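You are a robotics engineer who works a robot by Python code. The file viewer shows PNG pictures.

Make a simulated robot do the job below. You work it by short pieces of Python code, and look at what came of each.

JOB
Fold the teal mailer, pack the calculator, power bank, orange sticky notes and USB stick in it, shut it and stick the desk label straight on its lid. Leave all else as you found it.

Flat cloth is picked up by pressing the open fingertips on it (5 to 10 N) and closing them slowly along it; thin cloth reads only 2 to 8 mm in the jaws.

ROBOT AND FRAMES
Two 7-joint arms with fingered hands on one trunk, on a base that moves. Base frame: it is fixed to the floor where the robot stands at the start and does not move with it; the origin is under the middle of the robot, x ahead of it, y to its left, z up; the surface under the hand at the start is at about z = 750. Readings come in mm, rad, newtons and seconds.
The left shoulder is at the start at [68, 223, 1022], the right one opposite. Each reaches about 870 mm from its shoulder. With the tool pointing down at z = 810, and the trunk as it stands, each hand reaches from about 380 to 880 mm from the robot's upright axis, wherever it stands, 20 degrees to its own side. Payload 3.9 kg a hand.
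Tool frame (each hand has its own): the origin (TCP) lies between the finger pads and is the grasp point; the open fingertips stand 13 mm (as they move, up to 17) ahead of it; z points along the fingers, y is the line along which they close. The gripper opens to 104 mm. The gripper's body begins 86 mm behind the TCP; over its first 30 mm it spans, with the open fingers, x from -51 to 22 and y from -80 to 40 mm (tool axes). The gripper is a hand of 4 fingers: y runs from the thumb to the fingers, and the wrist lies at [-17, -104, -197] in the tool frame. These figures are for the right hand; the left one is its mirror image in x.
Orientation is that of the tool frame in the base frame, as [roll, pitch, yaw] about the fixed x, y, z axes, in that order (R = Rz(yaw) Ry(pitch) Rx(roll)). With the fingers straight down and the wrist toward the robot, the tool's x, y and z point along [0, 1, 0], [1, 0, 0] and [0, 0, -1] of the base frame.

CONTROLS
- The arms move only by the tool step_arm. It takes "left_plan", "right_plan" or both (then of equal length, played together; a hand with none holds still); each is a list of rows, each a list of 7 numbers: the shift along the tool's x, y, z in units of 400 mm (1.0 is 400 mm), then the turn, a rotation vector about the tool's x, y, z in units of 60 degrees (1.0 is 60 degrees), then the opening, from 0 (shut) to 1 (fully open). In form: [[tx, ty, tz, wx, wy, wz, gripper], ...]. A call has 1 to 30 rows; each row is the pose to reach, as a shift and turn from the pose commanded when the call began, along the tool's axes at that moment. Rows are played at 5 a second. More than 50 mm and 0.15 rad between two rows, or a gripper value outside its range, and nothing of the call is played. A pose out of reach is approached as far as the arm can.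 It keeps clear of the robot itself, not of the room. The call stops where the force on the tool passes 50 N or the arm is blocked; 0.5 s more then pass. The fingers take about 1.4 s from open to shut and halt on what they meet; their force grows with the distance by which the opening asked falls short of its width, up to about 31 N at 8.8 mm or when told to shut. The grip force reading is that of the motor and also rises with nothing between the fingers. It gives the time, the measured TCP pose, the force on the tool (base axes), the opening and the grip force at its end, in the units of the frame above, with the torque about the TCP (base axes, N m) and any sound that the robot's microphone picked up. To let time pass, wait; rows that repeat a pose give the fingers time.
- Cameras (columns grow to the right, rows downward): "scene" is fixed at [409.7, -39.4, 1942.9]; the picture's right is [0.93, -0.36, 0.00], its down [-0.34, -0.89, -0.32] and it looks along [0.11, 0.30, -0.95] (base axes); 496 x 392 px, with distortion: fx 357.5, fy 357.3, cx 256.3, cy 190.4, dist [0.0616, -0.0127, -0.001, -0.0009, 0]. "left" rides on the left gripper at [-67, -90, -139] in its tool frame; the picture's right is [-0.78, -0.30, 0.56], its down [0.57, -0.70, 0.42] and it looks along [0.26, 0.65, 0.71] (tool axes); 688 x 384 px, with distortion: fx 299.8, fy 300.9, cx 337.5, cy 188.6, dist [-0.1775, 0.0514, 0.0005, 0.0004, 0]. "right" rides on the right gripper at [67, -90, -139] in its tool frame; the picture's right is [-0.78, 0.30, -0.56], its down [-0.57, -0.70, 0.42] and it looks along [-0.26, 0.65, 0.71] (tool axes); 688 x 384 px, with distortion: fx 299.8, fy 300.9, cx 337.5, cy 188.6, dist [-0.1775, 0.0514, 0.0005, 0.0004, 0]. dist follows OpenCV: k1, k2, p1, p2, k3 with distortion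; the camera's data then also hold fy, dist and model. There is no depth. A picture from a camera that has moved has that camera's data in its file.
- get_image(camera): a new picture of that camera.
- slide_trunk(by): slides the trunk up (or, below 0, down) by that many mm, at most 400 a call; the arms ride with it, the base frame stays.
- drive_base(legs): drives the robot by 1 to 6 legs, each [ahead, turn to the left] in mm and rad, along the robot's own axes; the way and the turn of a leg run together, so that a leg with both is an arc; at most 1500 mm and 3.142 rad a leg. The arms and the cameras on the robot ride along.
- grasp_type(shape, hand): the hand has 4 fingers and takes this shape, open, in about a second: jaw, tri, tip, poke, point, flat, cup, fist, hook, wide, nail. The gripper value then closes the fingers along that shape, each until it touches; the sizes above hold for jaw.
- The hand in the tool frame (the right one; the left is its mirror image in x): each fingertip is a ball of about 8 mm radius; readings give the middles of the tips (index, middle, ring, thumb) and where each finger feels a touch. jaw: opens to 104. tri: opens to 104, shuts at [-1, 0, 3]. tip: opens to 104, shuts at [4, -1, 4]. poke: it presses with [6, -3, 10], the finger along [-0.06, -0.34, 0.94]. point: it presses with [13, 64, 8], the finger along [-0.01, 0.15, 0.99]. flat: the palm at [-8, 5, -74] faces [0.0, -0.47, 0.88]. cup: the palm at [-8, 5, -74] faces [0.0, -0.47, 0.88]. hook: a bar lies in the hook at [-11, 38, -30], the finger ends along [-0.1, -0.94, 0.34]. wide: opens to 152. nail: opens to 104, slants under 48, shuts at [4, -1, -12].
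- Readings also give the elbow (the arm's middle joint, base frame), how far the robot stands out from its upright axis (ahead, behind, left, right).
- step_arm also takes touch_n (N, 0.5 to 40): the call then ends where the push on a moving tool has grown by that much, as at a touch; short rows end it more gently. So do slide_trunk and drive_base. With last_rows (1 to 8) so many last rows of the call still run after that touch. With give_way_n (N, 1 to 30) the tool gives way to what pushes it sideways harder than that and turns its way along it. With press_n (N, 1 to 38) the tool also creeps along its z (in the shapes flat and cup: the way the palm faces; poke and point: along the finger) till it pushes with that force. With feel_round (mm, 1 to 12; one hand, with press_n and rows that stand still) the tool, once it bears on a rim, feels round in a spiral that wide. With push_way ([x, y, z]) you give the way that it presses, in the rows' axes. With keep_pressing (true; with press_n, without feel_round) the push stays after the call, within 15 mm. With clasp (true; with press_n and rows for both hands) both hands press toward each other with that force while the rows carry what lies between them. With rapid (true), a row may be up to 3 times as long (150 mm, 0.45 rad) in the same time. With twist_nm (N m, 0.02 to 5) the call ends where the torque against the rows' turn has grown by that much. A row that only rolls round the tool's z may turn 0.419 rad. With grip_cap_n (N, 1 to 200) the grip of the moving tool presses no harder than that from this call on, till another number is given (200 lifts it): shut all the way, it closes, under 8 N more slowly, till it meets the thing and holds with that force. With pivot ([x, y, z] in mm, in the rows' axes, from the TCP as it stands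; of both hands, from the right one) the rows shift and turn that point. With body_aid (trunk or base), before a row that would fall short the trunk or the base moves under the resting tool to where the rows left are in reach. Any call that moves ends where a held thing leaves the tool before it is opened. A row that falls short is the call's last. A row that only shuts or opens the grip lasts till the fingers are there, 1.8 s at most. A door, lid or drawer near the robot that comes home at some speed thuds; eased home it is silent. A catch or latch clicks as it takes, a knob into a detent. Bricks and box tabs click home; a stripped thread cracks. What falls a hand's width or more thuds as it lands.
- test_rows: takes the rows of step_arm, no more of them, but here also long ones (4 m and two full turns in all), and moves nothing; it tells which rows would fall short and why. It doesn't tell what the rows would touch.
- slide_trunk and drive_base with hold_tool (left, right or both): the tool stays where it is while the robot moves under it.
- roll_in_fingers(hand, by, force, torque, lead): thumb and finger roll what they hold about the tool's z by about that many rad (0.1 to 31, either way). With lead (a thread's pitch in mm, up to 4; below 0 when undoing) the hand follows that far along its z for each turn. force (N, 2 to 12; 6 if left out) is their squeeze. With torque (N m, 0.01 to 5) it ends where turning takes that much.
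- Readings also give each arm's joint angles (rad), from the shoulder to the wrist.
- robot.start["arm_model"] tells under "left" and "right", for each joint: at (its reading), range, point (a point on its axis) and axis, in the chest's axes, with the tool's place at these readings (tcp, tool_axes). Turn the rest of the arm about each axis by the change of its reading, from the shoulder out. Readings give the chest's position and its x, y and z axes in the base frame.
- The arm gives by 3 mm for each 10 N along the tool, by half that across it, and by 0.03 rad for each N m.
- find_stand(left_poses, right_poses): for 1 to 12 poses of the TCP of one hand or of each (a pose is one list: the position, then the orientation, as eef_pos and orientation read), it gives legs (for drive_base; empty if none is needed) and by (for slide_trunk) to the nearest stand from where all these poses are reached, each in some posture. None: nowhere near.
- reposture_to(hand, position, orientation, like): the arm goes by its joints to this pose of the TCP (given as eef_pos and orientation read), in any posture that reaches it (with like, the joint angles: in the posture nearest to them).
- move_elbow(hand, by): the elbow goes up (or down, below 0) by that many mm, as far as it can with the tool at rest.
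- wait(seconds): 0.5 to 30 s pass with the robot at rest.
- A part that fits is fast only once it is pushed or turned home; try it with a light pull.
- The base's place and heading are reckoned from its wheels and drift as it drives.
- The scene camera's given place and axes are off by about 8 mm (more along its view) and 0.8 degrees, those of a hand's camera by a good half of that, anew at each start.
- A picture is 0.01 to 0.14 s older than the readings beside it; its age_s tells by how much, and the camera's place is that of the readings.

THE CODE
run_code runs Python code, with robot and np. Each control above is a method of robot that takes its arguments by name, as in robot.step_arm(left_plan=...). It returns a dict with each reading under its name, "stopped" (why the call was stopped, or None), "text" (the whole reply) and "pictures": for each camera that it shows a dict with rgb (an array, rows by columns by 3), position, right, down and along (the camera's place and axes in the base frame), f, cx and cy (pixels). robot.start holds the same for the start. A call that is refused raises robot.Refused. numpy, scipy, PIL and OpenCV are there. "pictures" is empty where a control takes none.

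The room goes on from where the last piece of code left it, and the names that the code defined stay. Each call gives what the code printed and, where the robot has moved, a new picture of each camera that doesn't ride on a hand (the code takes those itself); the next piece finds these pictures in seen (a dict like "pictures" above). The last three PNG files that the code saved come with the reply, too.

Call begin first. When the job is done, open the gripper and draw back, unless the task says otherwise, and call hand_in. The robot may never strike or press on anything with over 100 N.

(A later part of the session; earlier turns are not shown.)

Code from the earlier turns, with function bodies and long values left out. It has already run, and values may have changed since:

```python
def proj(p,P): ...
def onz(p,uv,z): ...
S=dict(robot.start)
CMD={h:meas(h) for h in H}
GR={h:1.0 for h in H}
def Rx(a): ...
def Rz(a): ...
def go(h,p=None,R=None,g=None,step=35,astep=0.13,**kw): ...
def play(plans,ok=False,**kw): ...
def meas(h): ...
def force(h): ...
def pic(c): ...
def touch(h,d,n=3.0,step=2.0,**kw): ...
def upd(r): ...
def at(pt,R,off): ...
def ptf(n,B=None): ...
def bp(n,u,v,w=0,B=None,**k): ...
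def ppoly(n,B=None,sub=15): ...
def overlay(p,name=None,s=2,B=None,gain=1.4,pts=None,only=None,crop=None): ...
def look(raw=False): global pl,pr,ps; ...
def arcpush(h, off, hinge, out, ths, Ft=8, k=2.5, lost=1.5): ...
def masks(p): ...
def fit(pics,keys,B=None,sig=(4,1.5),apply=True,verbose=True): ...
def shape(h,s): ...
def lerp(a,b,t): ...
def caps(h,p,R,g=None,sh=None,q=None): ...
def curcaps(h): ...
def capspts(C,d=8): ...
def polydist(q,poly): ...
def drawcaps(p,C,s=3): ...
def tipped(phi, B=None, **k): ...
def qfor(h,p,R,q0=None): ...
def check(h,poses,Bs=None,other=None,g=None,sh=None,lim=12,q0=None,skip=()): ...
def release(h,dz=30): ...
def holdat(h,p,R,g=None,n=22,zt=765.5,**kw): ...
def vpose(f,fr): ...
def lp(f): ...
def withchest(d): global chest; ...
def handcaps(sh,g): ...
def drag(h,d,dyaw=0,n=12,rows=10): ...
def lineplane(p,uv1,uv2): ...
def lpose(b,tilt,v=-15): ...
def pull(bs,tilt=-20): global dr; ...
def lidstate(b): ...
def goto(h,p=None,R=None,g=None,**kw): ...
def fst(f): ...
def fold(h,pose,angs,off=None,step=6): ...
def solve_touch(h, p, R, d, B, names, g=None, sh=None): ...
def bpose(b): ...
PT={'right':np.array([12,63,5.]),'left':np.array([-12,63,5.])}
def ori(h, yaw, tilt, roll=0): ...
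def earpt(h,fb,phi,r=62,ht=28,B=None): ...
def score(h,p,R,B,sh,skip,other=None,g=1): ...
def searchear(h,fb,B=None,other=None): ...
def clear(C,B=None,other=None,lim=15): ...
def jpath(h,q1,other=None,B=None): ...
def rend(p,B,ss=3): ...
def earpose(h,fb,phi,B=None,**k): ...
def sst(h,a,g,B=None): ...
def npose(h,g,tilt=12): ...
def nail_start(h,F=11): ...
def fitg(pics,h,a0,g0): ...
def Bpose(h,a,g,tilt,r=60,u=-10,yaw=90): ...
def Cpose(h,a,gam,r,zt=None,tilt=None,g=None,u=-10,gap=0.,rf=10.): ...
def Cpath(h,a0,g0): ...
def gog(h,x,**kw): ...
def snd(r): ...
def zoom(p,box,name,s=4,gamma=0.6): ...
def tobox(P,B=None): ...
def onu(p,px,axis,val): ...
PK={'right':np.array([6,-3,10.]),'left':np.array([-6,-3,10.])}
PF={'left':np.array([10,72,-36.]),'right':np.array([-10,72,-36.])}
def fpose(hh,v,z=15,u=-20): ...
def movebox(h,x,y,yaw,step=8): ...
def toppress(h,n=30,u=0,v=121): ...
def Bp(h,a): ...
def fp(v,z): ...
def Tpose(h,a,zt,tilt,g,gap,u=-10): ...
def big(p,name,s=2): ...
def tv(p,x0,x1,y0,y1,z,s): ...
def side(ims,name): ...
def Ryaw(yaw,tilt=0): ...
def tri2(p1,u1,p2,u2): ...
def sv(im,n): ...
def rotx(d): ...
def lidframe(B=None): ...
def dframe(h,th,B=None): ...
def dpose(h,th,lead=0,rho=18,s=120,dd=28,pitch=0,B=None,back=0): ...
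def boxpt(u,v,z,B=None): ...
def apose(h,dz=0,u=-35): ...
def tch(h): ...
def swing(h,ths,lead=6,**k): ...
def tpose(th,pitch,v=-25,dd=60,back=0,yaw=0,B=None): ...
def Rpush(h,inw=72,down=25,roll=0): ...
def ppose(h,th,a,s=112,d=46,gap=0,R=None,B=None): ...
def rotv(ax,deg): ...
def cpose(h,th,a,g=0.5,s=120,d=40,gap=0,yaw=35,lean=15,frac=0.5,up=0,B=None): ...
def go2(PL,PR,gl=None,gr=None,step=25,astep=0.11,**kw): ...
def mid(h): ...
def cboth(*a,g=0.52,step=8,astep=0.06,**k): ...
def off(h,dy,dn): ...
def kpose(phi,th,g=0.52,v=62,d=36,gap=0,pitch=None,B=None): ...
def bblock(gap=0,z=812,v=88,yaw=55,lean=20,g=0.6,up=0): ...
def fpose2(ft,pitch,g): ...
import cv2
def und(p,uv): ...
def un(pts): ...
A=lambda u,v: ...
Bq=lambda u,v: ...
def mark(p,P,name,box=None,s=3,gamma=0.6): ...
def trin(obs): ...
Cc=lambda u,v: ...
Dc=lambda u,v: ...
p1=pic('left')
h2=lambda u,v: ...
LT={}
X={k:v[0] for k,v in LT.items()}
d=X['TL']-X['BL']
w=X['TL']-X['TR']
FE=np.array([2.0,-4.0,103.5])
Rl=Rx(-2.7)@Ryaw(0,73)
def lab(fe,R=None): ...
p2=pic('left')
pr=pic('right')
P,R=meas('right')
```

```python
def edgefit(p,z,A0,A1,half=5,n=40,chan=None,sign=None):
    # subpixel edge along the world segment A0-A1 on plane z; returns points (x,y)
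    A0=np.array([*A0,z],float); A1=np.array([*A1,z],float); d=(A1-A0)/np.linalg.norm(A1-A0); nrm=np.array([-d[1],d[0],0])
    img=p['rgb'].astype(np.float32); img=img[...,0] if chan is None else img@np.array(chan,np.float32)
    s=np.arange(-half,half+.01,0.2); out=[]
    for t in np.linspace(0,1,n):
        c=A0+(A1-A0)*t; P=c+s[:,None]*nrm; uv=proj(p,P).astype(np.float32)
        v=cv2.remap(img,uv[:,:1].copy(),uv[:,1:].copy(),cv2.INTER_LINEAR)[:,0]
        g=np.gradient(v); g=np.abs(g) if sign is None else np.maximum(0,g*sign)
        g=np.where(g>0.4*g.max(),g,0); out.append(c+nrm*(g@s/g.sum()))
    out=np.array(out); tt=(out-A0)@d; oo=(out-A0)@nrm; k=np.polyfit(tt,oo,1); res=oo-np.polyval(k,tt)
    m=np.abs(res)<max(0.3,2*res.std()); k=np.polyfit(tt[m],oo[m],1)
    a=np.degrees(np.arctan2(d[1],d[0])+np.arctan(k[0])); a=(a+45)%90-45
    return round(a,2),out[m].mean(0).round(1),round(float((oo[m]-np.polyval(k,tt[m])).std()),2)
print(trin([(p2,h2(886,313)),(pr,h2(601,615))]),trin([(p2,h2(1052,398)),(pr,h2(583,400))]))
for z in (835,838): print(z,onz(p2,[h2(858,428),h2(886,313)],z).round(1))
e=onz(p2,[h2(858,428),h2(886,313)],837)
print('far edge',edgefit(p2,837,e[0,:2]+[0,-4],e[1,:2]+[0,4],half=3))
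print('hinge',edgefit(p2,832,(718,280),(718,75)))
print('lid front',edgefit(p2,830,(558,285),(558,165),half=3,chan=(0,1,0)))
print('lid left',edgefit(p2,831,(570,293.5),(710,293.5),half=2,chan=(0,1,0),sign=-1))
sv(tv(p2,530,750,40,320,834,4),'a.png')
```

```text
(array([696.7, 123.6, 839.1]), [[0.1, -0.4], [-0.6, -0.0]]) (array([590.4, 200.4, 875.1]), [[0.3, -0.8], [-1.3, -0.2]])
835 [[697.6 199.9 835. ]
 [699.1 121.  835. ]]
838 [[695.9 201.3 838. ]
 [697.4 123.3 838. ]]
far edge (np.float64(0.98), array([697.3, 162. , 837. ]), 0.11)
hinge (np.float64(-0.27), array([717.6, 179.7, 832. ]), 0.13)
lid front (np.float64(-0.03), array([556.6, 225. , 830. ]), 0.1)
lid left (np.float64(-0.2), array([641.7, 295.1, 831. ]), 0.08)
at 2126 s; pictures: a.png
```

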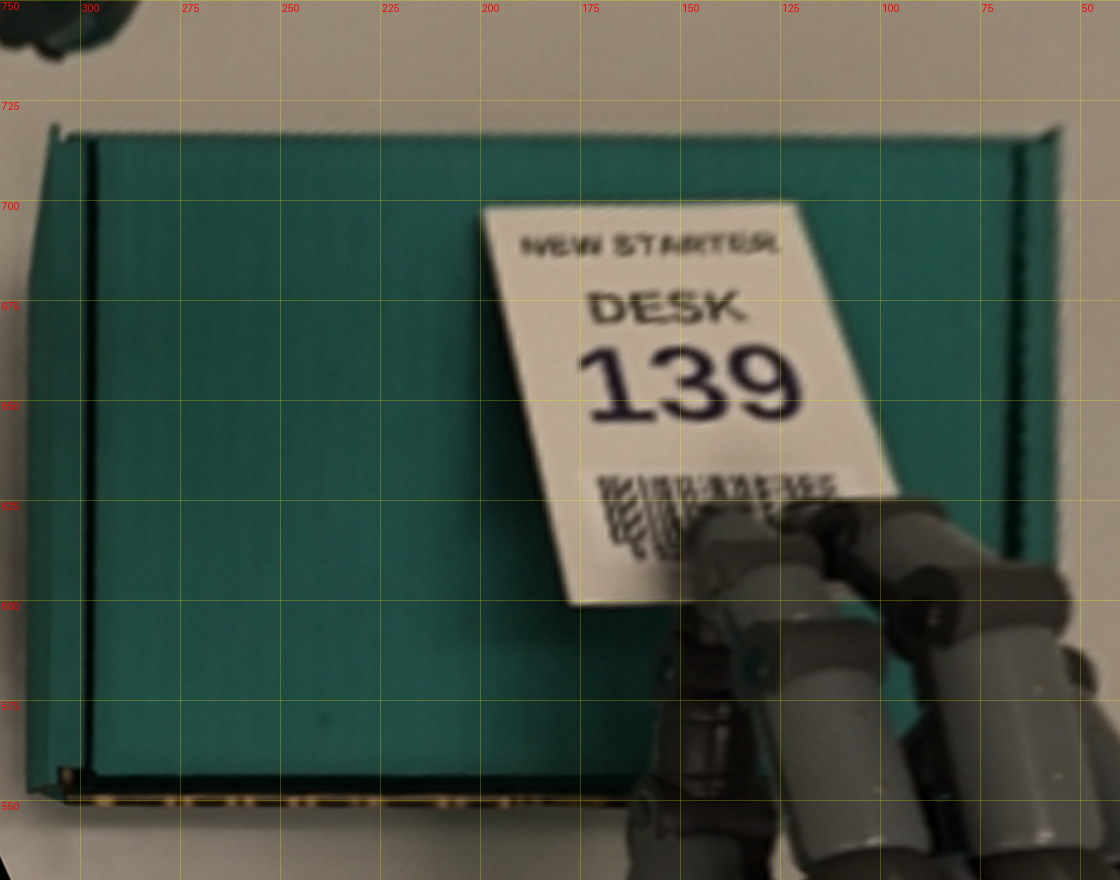

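```python
shape('left','poke'); print(S['left_fingertips'],GR)
print(PK,PT,PF)
PKL=np.array([-6,-3,10.])
Rk=ori('left',60,15)
def pk(pt,R=None):
    R=Rk if R is None else R
    return np.array(pt,float)-R@PKL,R
for pt in ((700,230,890),(690,162,860),(686,162,832),(660,162,832)):
    p,R=pk(pt); q,e=qfor('left',p,R); print(p.round(0),round(e,1),q.round(2),clear(caps('left',p,R,GR['left'],'poke',q),None,curcaps('right'),30)[:6])
go('left',*pk((700,240,900)),step=25)
p3=pic('left'); pr=pic('right'); big(p3,'a.png')
```

```text
[[-5.1, -5.1, 0.9], [11.4, -2.6, -43.6], [30.1, -7.1, -48.4], [-18.2, 3.3, -32.4]] {'left': 1.0, 'right': 0.0}
{'right': array([ 6., -3., 10.]), 'left': array([-6., -3., 10.])} {'right': array([12., 63.,  5.]), 'left': array([-12.,  63.,   5.])} {'left': array([ 10.,  72., -36.]), 'right': array([-10.,  72., -36.])}
[705. 233. 900.] 0.0 [ 1.66  0.88 -1.76  0.97 -0.34  0.8   2.02] []
[695. 165. 870.] 0.0 [ 1.66  0.78 -1.79  1.02 -0.35  0.66  2.08] [(26, 'index2', 'lid')]
[691. 165. 842.] 0.0 [ 1.62  0.78 -1.79  1.06 -0.35  0.61  2.05] [(-2, 'index2', 'lid'), (9, 'index1', 'lid'), (17, 'thumb1', 'lid'), (19, 'thumb2', 'lid'), (21, 'index2', 'back'), (23, 'index1', 'back')]
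[665. 165. 842.] 0.0 [ 1.65  0.87 -1.81  1.22 -0.38  0.54  2.09] [(-2, 'index2', 'lid'), (9, 'index1', 'lid'), (18, 'thumb1', 'lid'), (19, 'thumb2', 'lid'), (27, 'thumb0', 'otherarm'), (28, 'thumb1', 'otherarm')]
left t 2129.5 pos [705.1 243.8 909.2] err [-0.2  1.  -1.2] aerr 0.006 F [ 0.3 -0.  -0.6] w 0.0 gf 0.1 elb [ 321.  500. 1080.]
at 2130 s; pictures: scene, a.png
```

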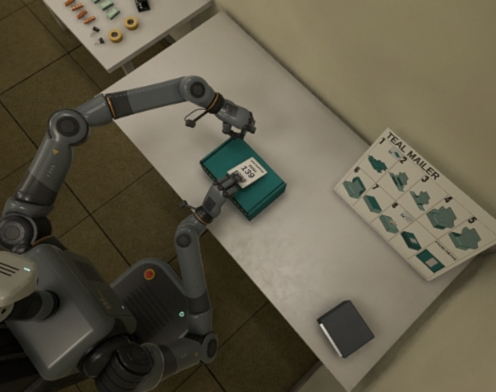

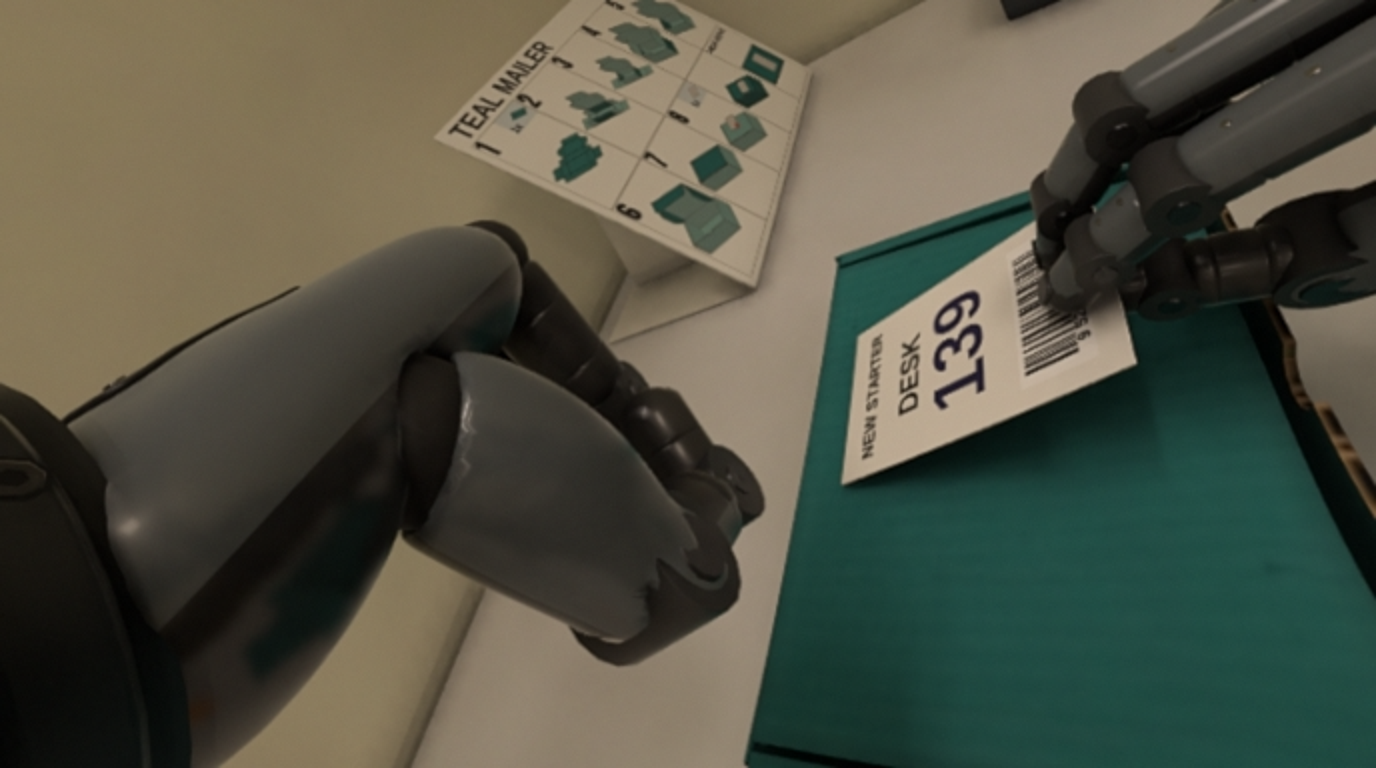

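```python
print('TL',trin([(p2,h2(858.5,428)),(p3,h2(842,485))]))
print('TR',trin([(p2,h2(886,313)),(p3,h2(858,334))]),trin([(p2,h2(886,313)),(p3,h2(858,334)),(pr,h2(601,615))]))
print('BL',trin([(p2,h2(1052,398)),(p3,h2(1137,364))]),trin([(p2,h2(1052,398)),(p3,h2(1137,364)),(pr,h2(583,400))]))
print('hingeR',trin([(p2,h2(882,246)),(p3,h2(838,266))]),'hingeL',trin([(p2,h2(780,592)),(p3,h2(753,746))]))
e=onz(p3,[h2(842,485),h2(858,334)],837); print(e)
print('far edge',edgefit(p3,837,e[0,:2]+[0,-4],e[1,:2]+[0,4],half=3))
print('hinge',edgefit(p3,832,(718,280),(718,75)))
zoom(p3,(380,130,600,280),'a.png',s=6,gamma=0.6); zoom(pr,(200,180,400,350),'b.png',s=6,gamma=0.5)
```

```text
TL (array([687.3, 208.6, 852.9]), [[0.0, 0.0], [-0.0, -0.0]])
TR (array([692.9, 129.4, 845.9]), [[0.1, 0.0], [-0.1, -0.0]]) (array([695.8, 124.1, 840.8]), [[0.3, -0.9], [0.0, -0.0], [-1.4, -0.1]])
BL (array([590.5, 202.5, 879.1]), [[-0.9, -1.0], [1.9, 1.3]]) (array([590.6, 200.3, 876.8]), [[-0.3, -2.0], [1.5, 0.7], [-2.2, -0.3]])
hingeR (array([713.6,  66.4, 837.3]), [[-0.5, -0.0], [0.6, -0.0]]) hingeL (array([732.1, 293. , 808.2]), [[-0.4, -0.7], [0.7, 1.1]])
[[696.49 198.71 837.  ]
 [698.03 120.1  837.  ]]
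far edge (np.float64(0.75), array([697.4, 159.4, 837. ]), 0.09)
hinge (np.float64(-0.1), array([718.8, 177.5, 832. ]), 0.11)
at 2130 s; pictures: a.png, b.png
```

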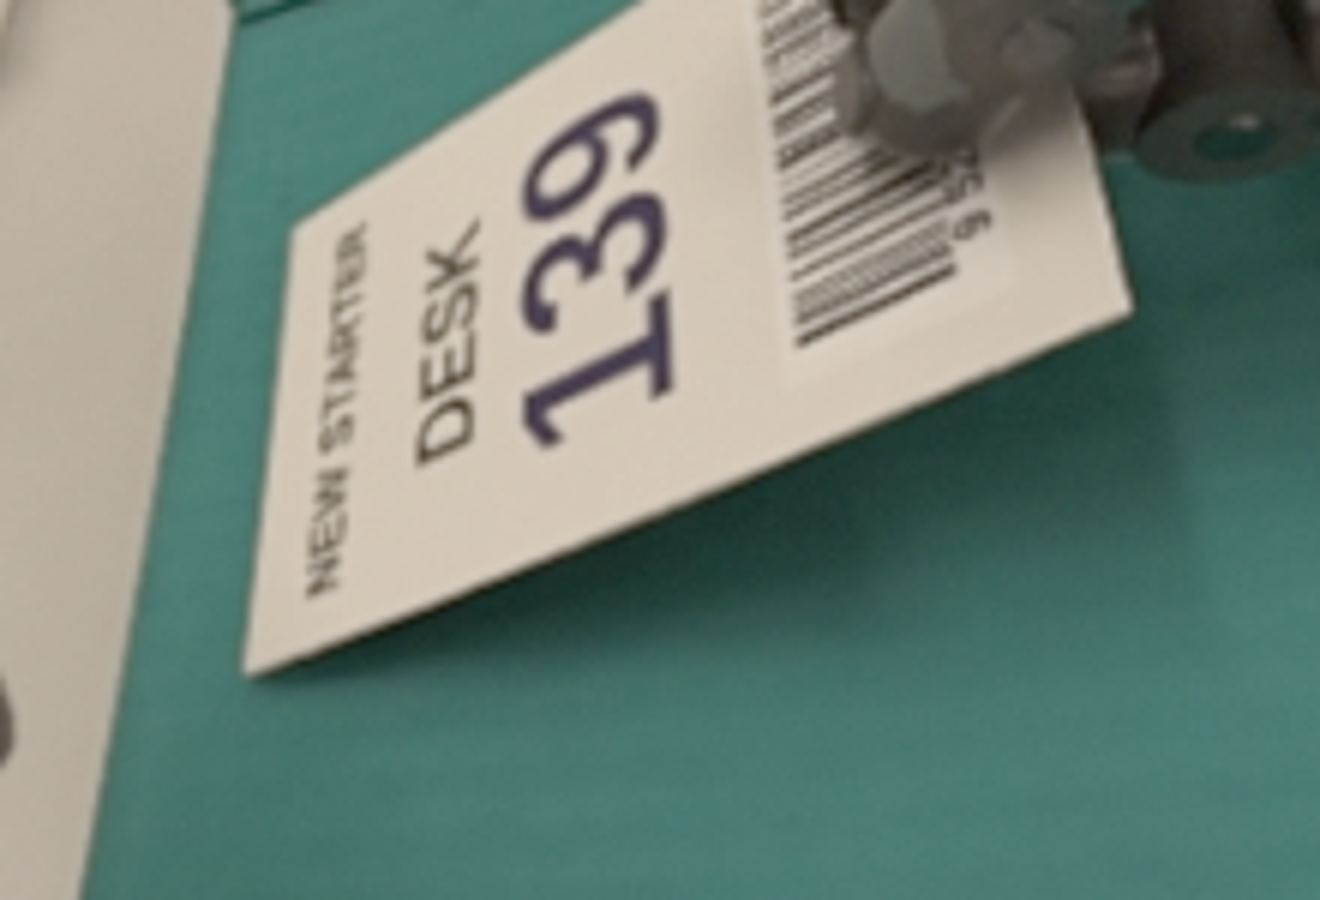

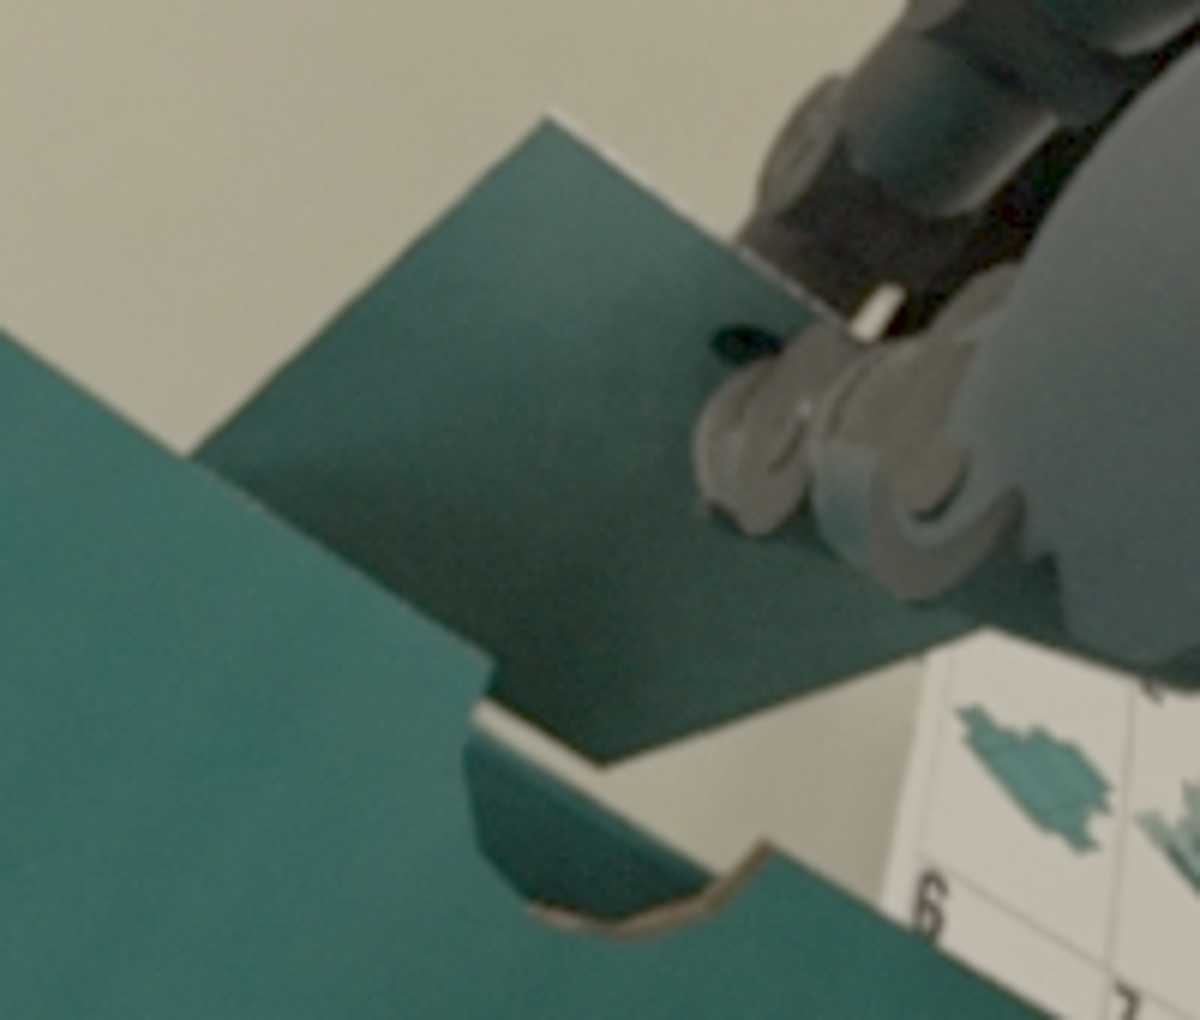

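```python
Rl=Rz(-0.5)@Rx(-2.3)@Ryaw(0,70.5)
r=go('right',*lab((693.5,161,840)),step=3,astep=0.02,touch_n=2.5)
P,R=meas('right'); print('FE',P+R@FE)
r=go('right',*lab((693.5,161,832)),step=2,touch_n=2.5)
P,R=meas('right'); print('FE',P+R@FE,S.get('right_touch'))
p3=pic('left'); pr=pic('right')
zoom(p3,(380,130,600,280),'a.png',s=6,gamma=0.6); zoom(pr,(200,180,400,350),'b.png',s=6,gamma=0.5)
e=onz(p3,[h2(842,485),h2(858,334)],837)
print('far edge',edgefit(p3,832,(695,195),(695,128),half=6))
print('hinge',edgefit(p3,832,(718,280),(718,75)))
```

```text
right t 2130.6 pos [597.6 162.8 877.4] err [ 0.3  1.5 -1. ] aerr 0.007 F [-0.2 -0.3  0.3] w 0.0 gf 8.1 elb [ 187. -133.  743.]
FE [693.92 163.11 839.33]
right t 2131.9 pos [597.2 162.  869.8] err [-0.1  0.7 -0.6] aerr 0.007 F [-0.2 -0.5  0.6] w 0.0 gf 8.1 elb [ 184. -130.  742.]
FE [693.51 162.3  831.73] [[6.5, 1.5, 3.4], [-10.9, 0.0, 4.0], None, [-0.4, -0.4, 2.8]]
far edge (np.float64(-1.9), array([698.1, 162.1, 832. ]), 1.17)
hinge (np.float64(-0.12), array([718.8, 178.8, 832. ]), 0.11)
at 2132 s; pictures: scene, a.png, b.png
```

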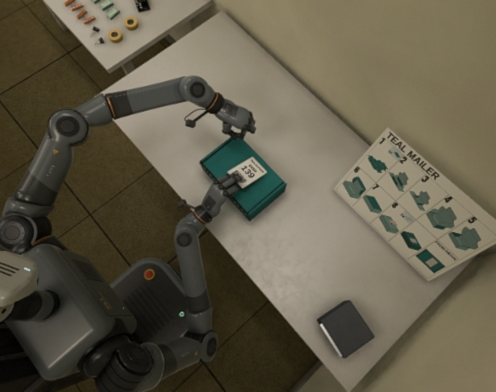

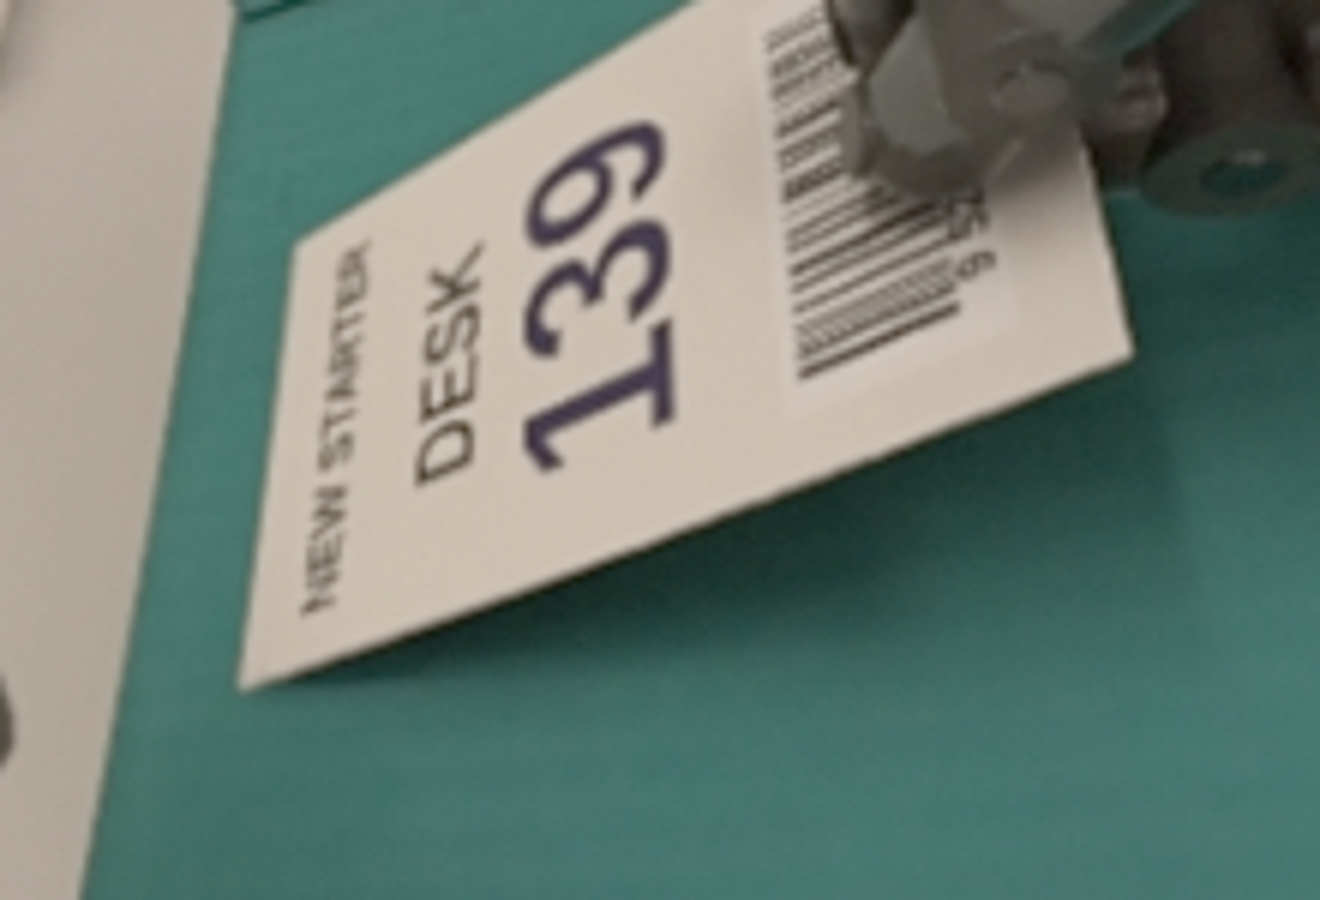

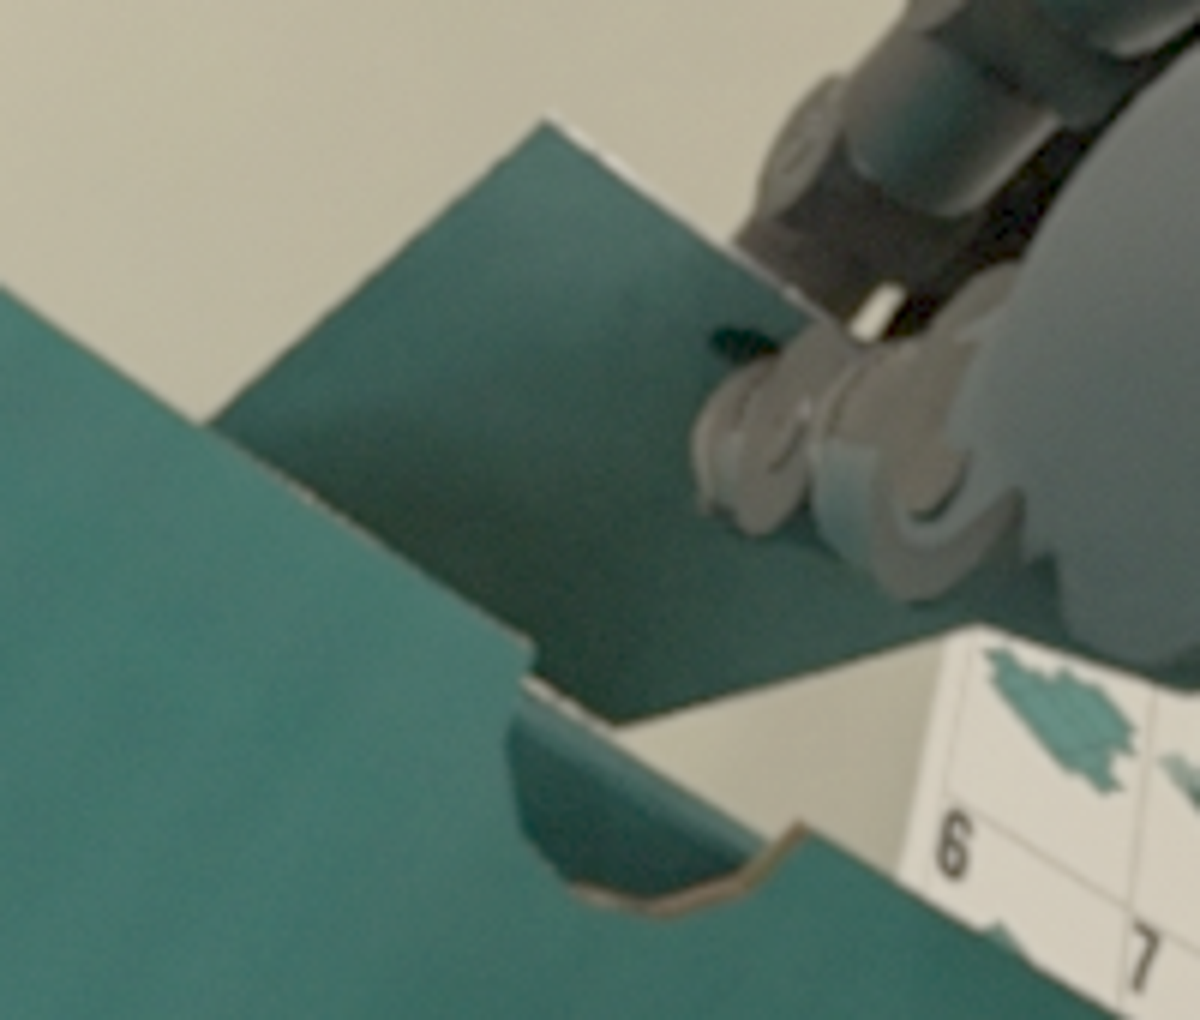

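```python
z6=lambda u,v,x0=380,y0=130:np.array([x0+u/6-0.5,y0+v/6-0.5])
print(trin([(p3,z6(297,245)),(pr,z6(615,728,200,180))]))
for z in (832,834,836):
    e=onz(p3,[z6(240,692),z6(297,245)],z); print(z,e.round(1),np.linalg.norm(e[0]-e[1]).round(1),edgefit(p3,z,e[0,:2]+[0,-4],e[1,:2]+[0,4],half=2.5))
ps=pic('scene'); sv(tv(ps,530,750,40,320,834,4),'a.png')
```

```text
(array([697.5, 123.4, 836.4]), [[0.1, -1.0], [-1.1, 0.1]])
832 [[700.  198.1 832. ]
 [700.  120.2 832. ]] 77.9 (np.float64(-0.05), array([700.3, 159.2, 832. ]), 0.08)
834 [[698.8 199.3 834. ]
 [698.9 122.2 834. ]] 77.1 (np.float64(-0.05), array([699.1, 160.8, 834. ]), 0.08)
836 [[697.6 200.5 836. ]
 [697.7 124.3 836. ]] 76.3 (np.float64(-0.06), array([697.9, 162.4, 836. ]), 0.08)
at 2132 s; pictures: a.png
```

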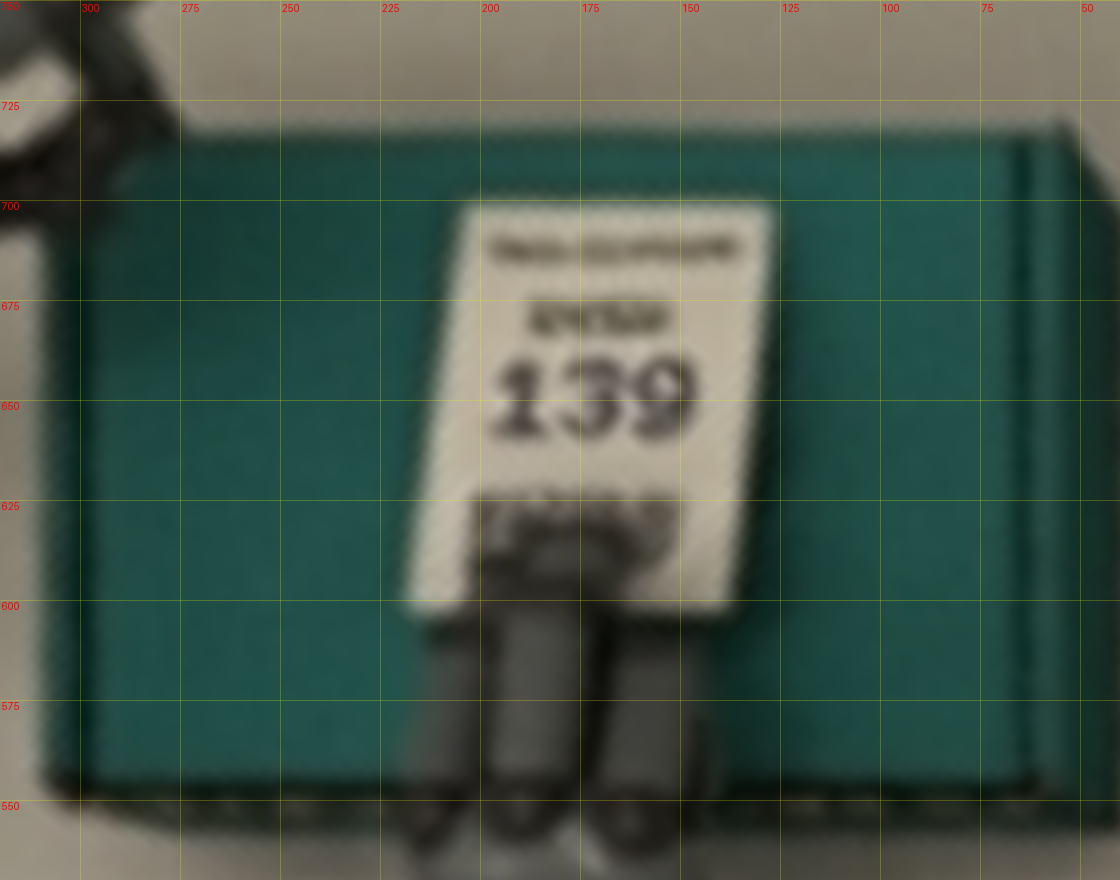

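```python
go('left',*pk((692,175,880)),step=20)
go('left',*pk((689,161,848)),step=10)
print('tip',meas('left')[0]+meas('left')[1]@PKL)
r=touch('left',(0,0,-24),2.5,1.5)
print('tip',meas('left')[0]+meas('left')[1]@PKL,S.get('left_touch'),force('right'))
p3=pic('left'); pr=pic('right'); big(p3,'a.png'); zoom(pr,(200,180,400,350),'b.png',s=6,gamma=0.5)
```

```text
left t 2133.3 pos [696.4 177.9 889.1] err [-0.9  0.1 -1.3] aerr 0.004 F [ 0.8 -0.3 -0.3] w 0.0 gf 0.0 elb [ 328.  477. 1080.]
left t 2134.6 pos [694.8 161.8 858.7] err [ 0.4 -1.9  0.3] aerr 0.004 F [0.4 0.6 0.5] w 0.0 gf 0.2 elb [ 332.  472. 1064.]
tip [689.43 159.12 848.25]
STOPPED: stopped in row 9 (left hand): the force on the tool changed by as much as was asked; the commanded pose now lies on the row's line, as far along as the tool got
left t 2136.9 pos [693.3 162.8 848. ] err [0. 0. 0.] aerr 0.000 F [0.5 0.5 0.9] w 0.0 gf 0.1 elb [ 333.  472. 1060.]
tip [687.98 160.09 837.55] [[-11.2, -7.0, 9.0], None, None, None] [-0.33  0.55  1.1 ]
at 2137 s; pictures: scene, a.png, b.png
```

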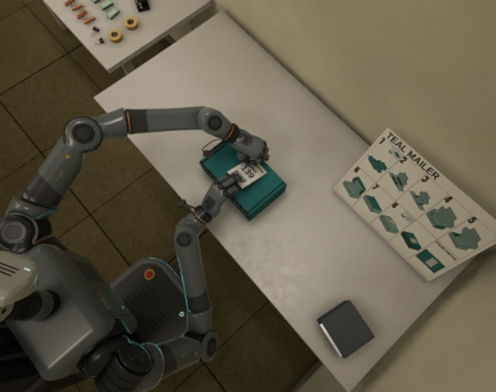

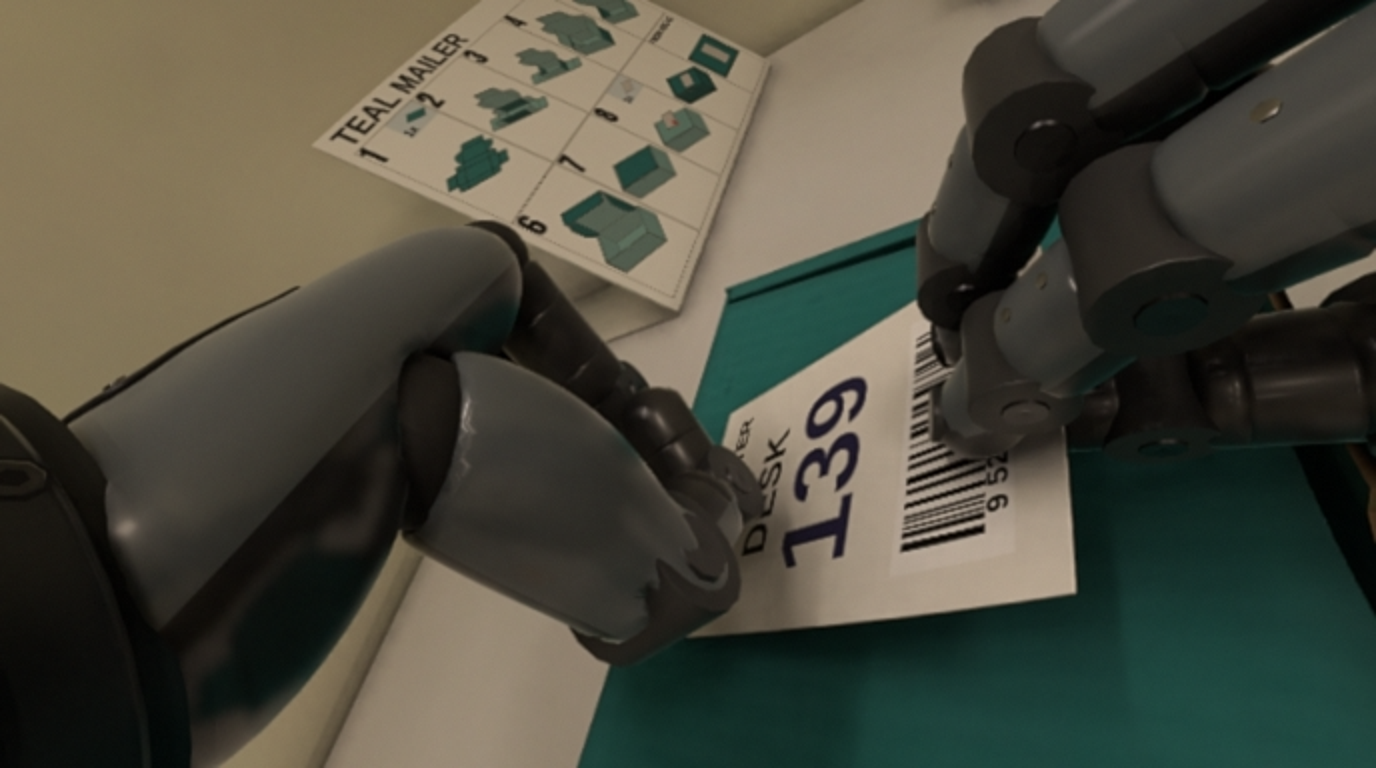

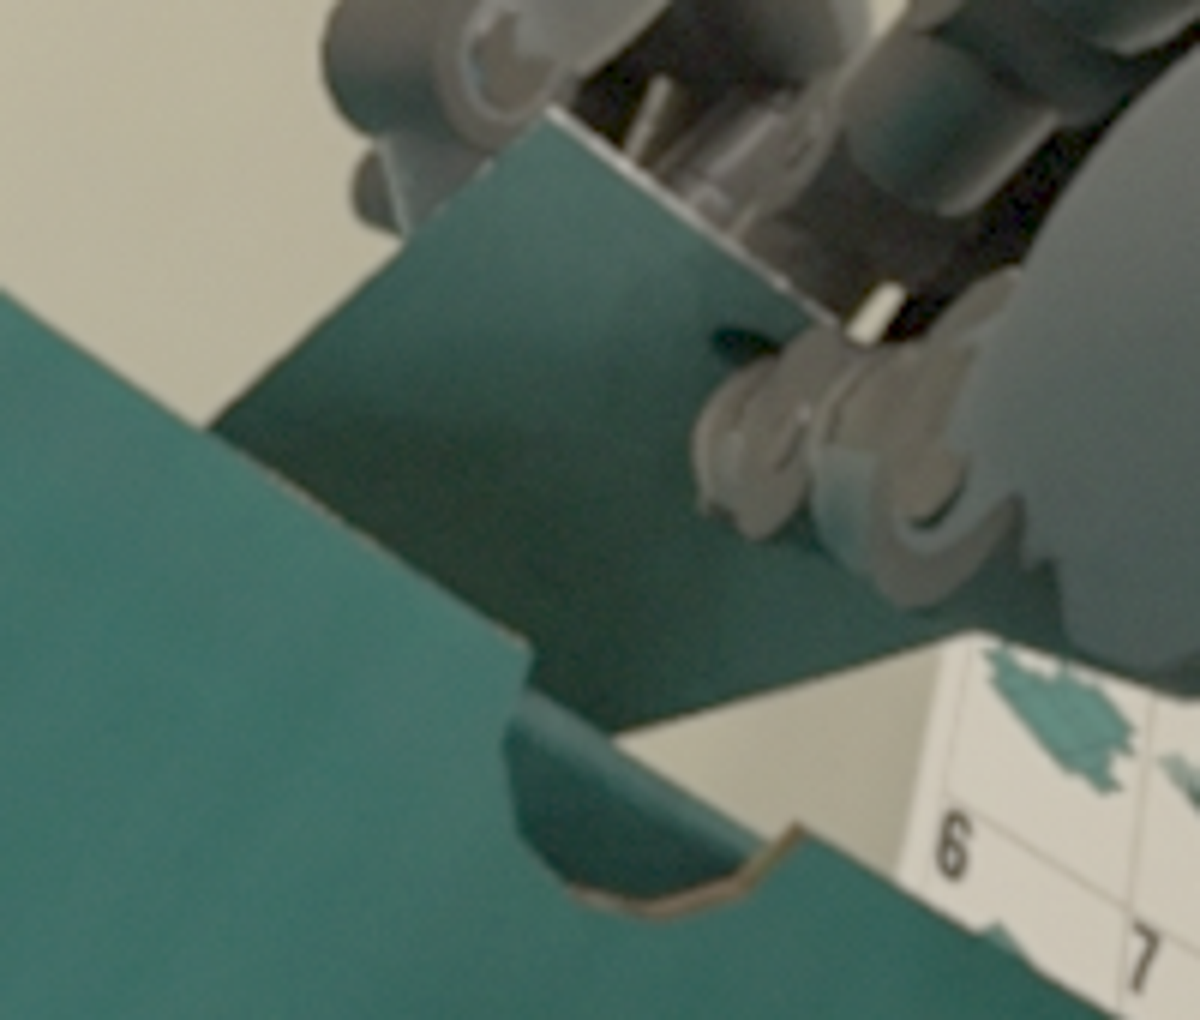

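```python
def ltip(): P,R=meas('left'); return (P+R@PKL).round(1)
for i in range(6):
    go('left',CMD['left'][0]+[0,0,-1.2],verbose=False)
    upd(robot.wait(seconds=0.5)); print(ltip(),force('left').round(1),force('right').round(1),S.get('left_touch'))
    if force('left')[2]>4.5: break
p3=pic('left'); pr=pic('right'); big(p3,'a.png'); zoom(pr,(200,180,400,350),'b.png',s=6,gamma=0.5)
```

```text
[689.1 161.9 838.2] [0.5 0.  0.7] [-0.3  0.3  0.2] [[-9.6, 1.5, 11.3], None, None, None]
[687.2 162.8 837.4] [ 0.8 -0.5  2.3] [-0.3 -0.4 -0.9] [[-11.2, 1.9, 11.8], None, None, None]
[687.4 162.5 837.1] [-0.6 -0.3  3.5] [-0.9  0.4 -0.8] [[-12.0, 2.3, 11.1], None, None, None]
[687.5 162.1 837.6] [ 0.2 -0.2  5.9] [ 0.2 -0.3 -1.1] [[-10.2, 1.8, 11.6], None, None, None]
at 2141 s; pictures: scene, a.png, b.png
```

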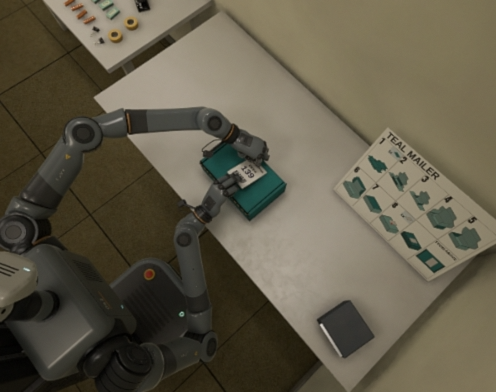

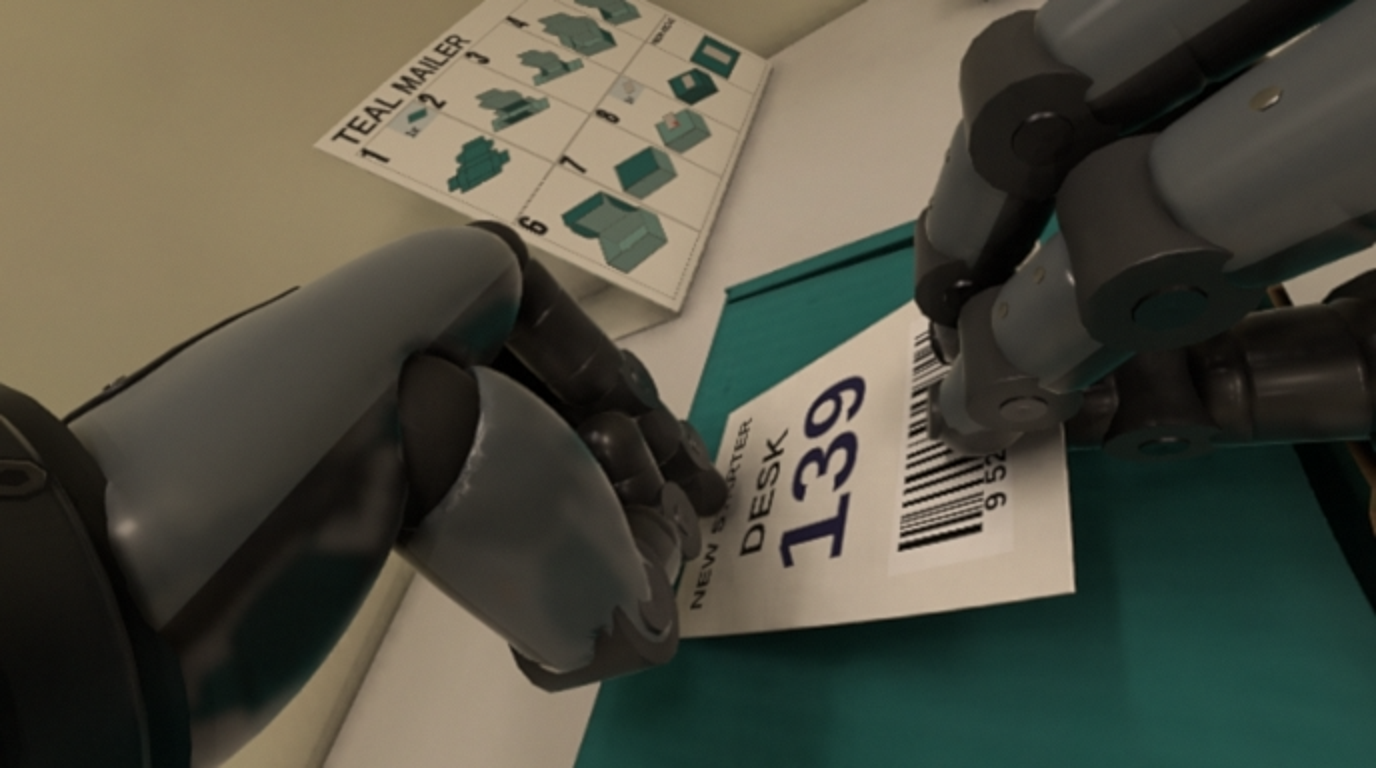

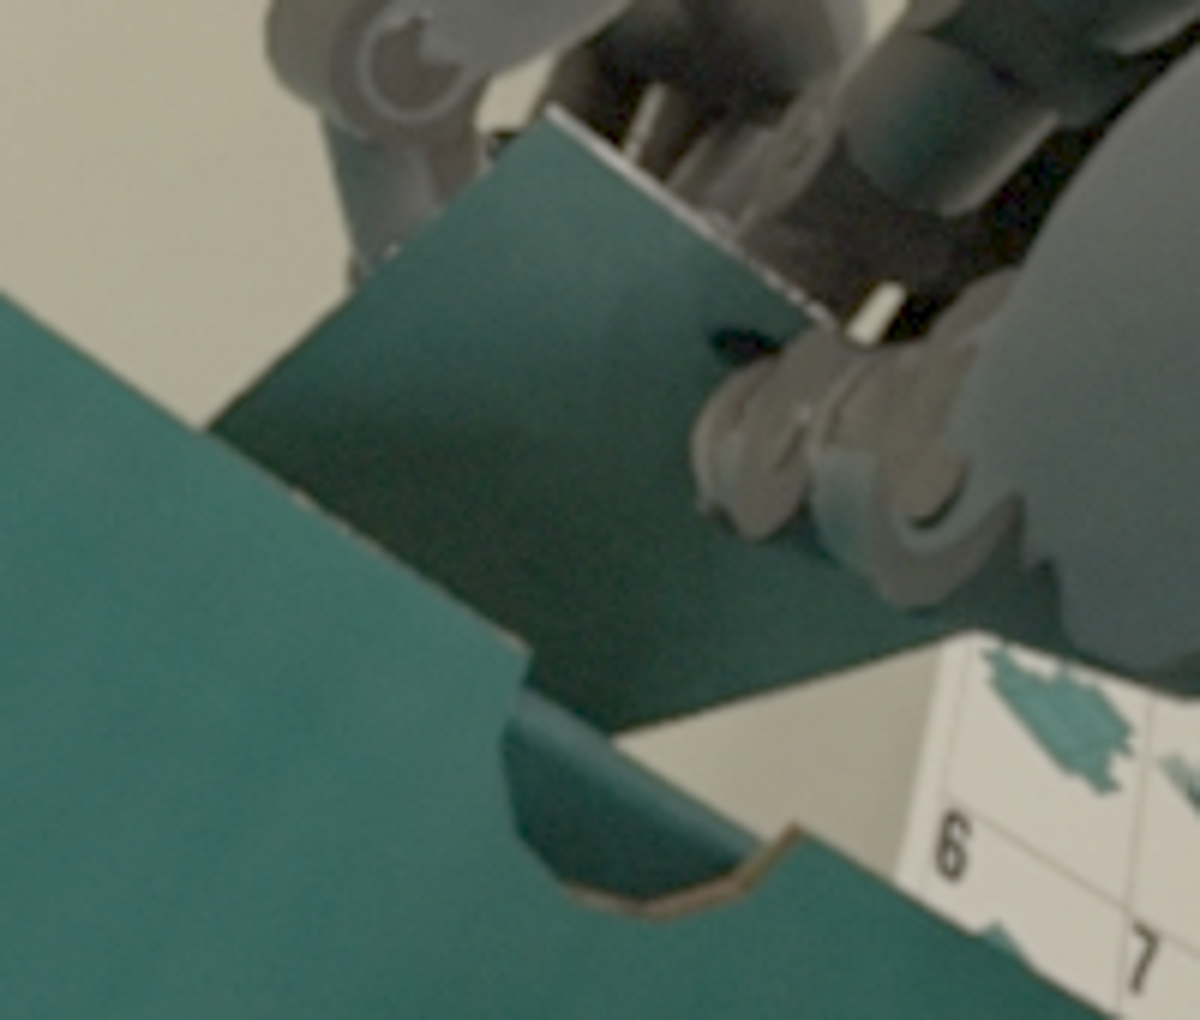

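```python
P0,R0=CMD['right']
play({'right':[(P0+np.array([0,0,1.5]),R0,0.05),(P0+np.array([0,0,3.5]),R0,0.1),(P0+np.array([0,0,5]),R0,0.14),(P0+np.array([0,0,5]),R0,0.14)]},ok=True)
print(S['right_fingertips'],S.get('right_touch'),force('left'))
p3=pic('left'); big(p3,'a.png')
r=touch('right',(-14,0,0),3,2); print(S.get('right_touch'),force('left'))
p3=pic('left'); big(p3,'b.png'); pr=pic('right'); zoom(pr,(200,180,400,350),'c.png',s=6,gamma=0.5)
```

```text
right t 2142.1 pos [596.9 161.1 874.9] err [-0.4 -0.3 -0.5] aerr 0.007 F [ 0.3 -0.1 -1.4] w 18.0 gf 0.0 elb [ 187. -131.  744.]
[[7.6, 15.2, 3.8], [-11.2, 14.7, 3.4], [-29.5, -6.4, -58.6], [-0.7, -18.8, 2.3]] [None, None, None, [-0.1, -11.6, 1.6]] [-0.23 -1.19  4.  ]
right t 2144.1 pos [583.9 160.7 875.3] err [ 0.7 -0.7 -0.1] aerr 0.005 F [-0.4 -0.  -0.3] w 13.6 gf 0.0 elb [ 177. -135.  741.]
[None, None, None, [-1.1, -8.7, 6.5]] [-0.09  0.04  4.3 ]
at 2144 s; pictures: scene, a.png, b.png, c.png
```

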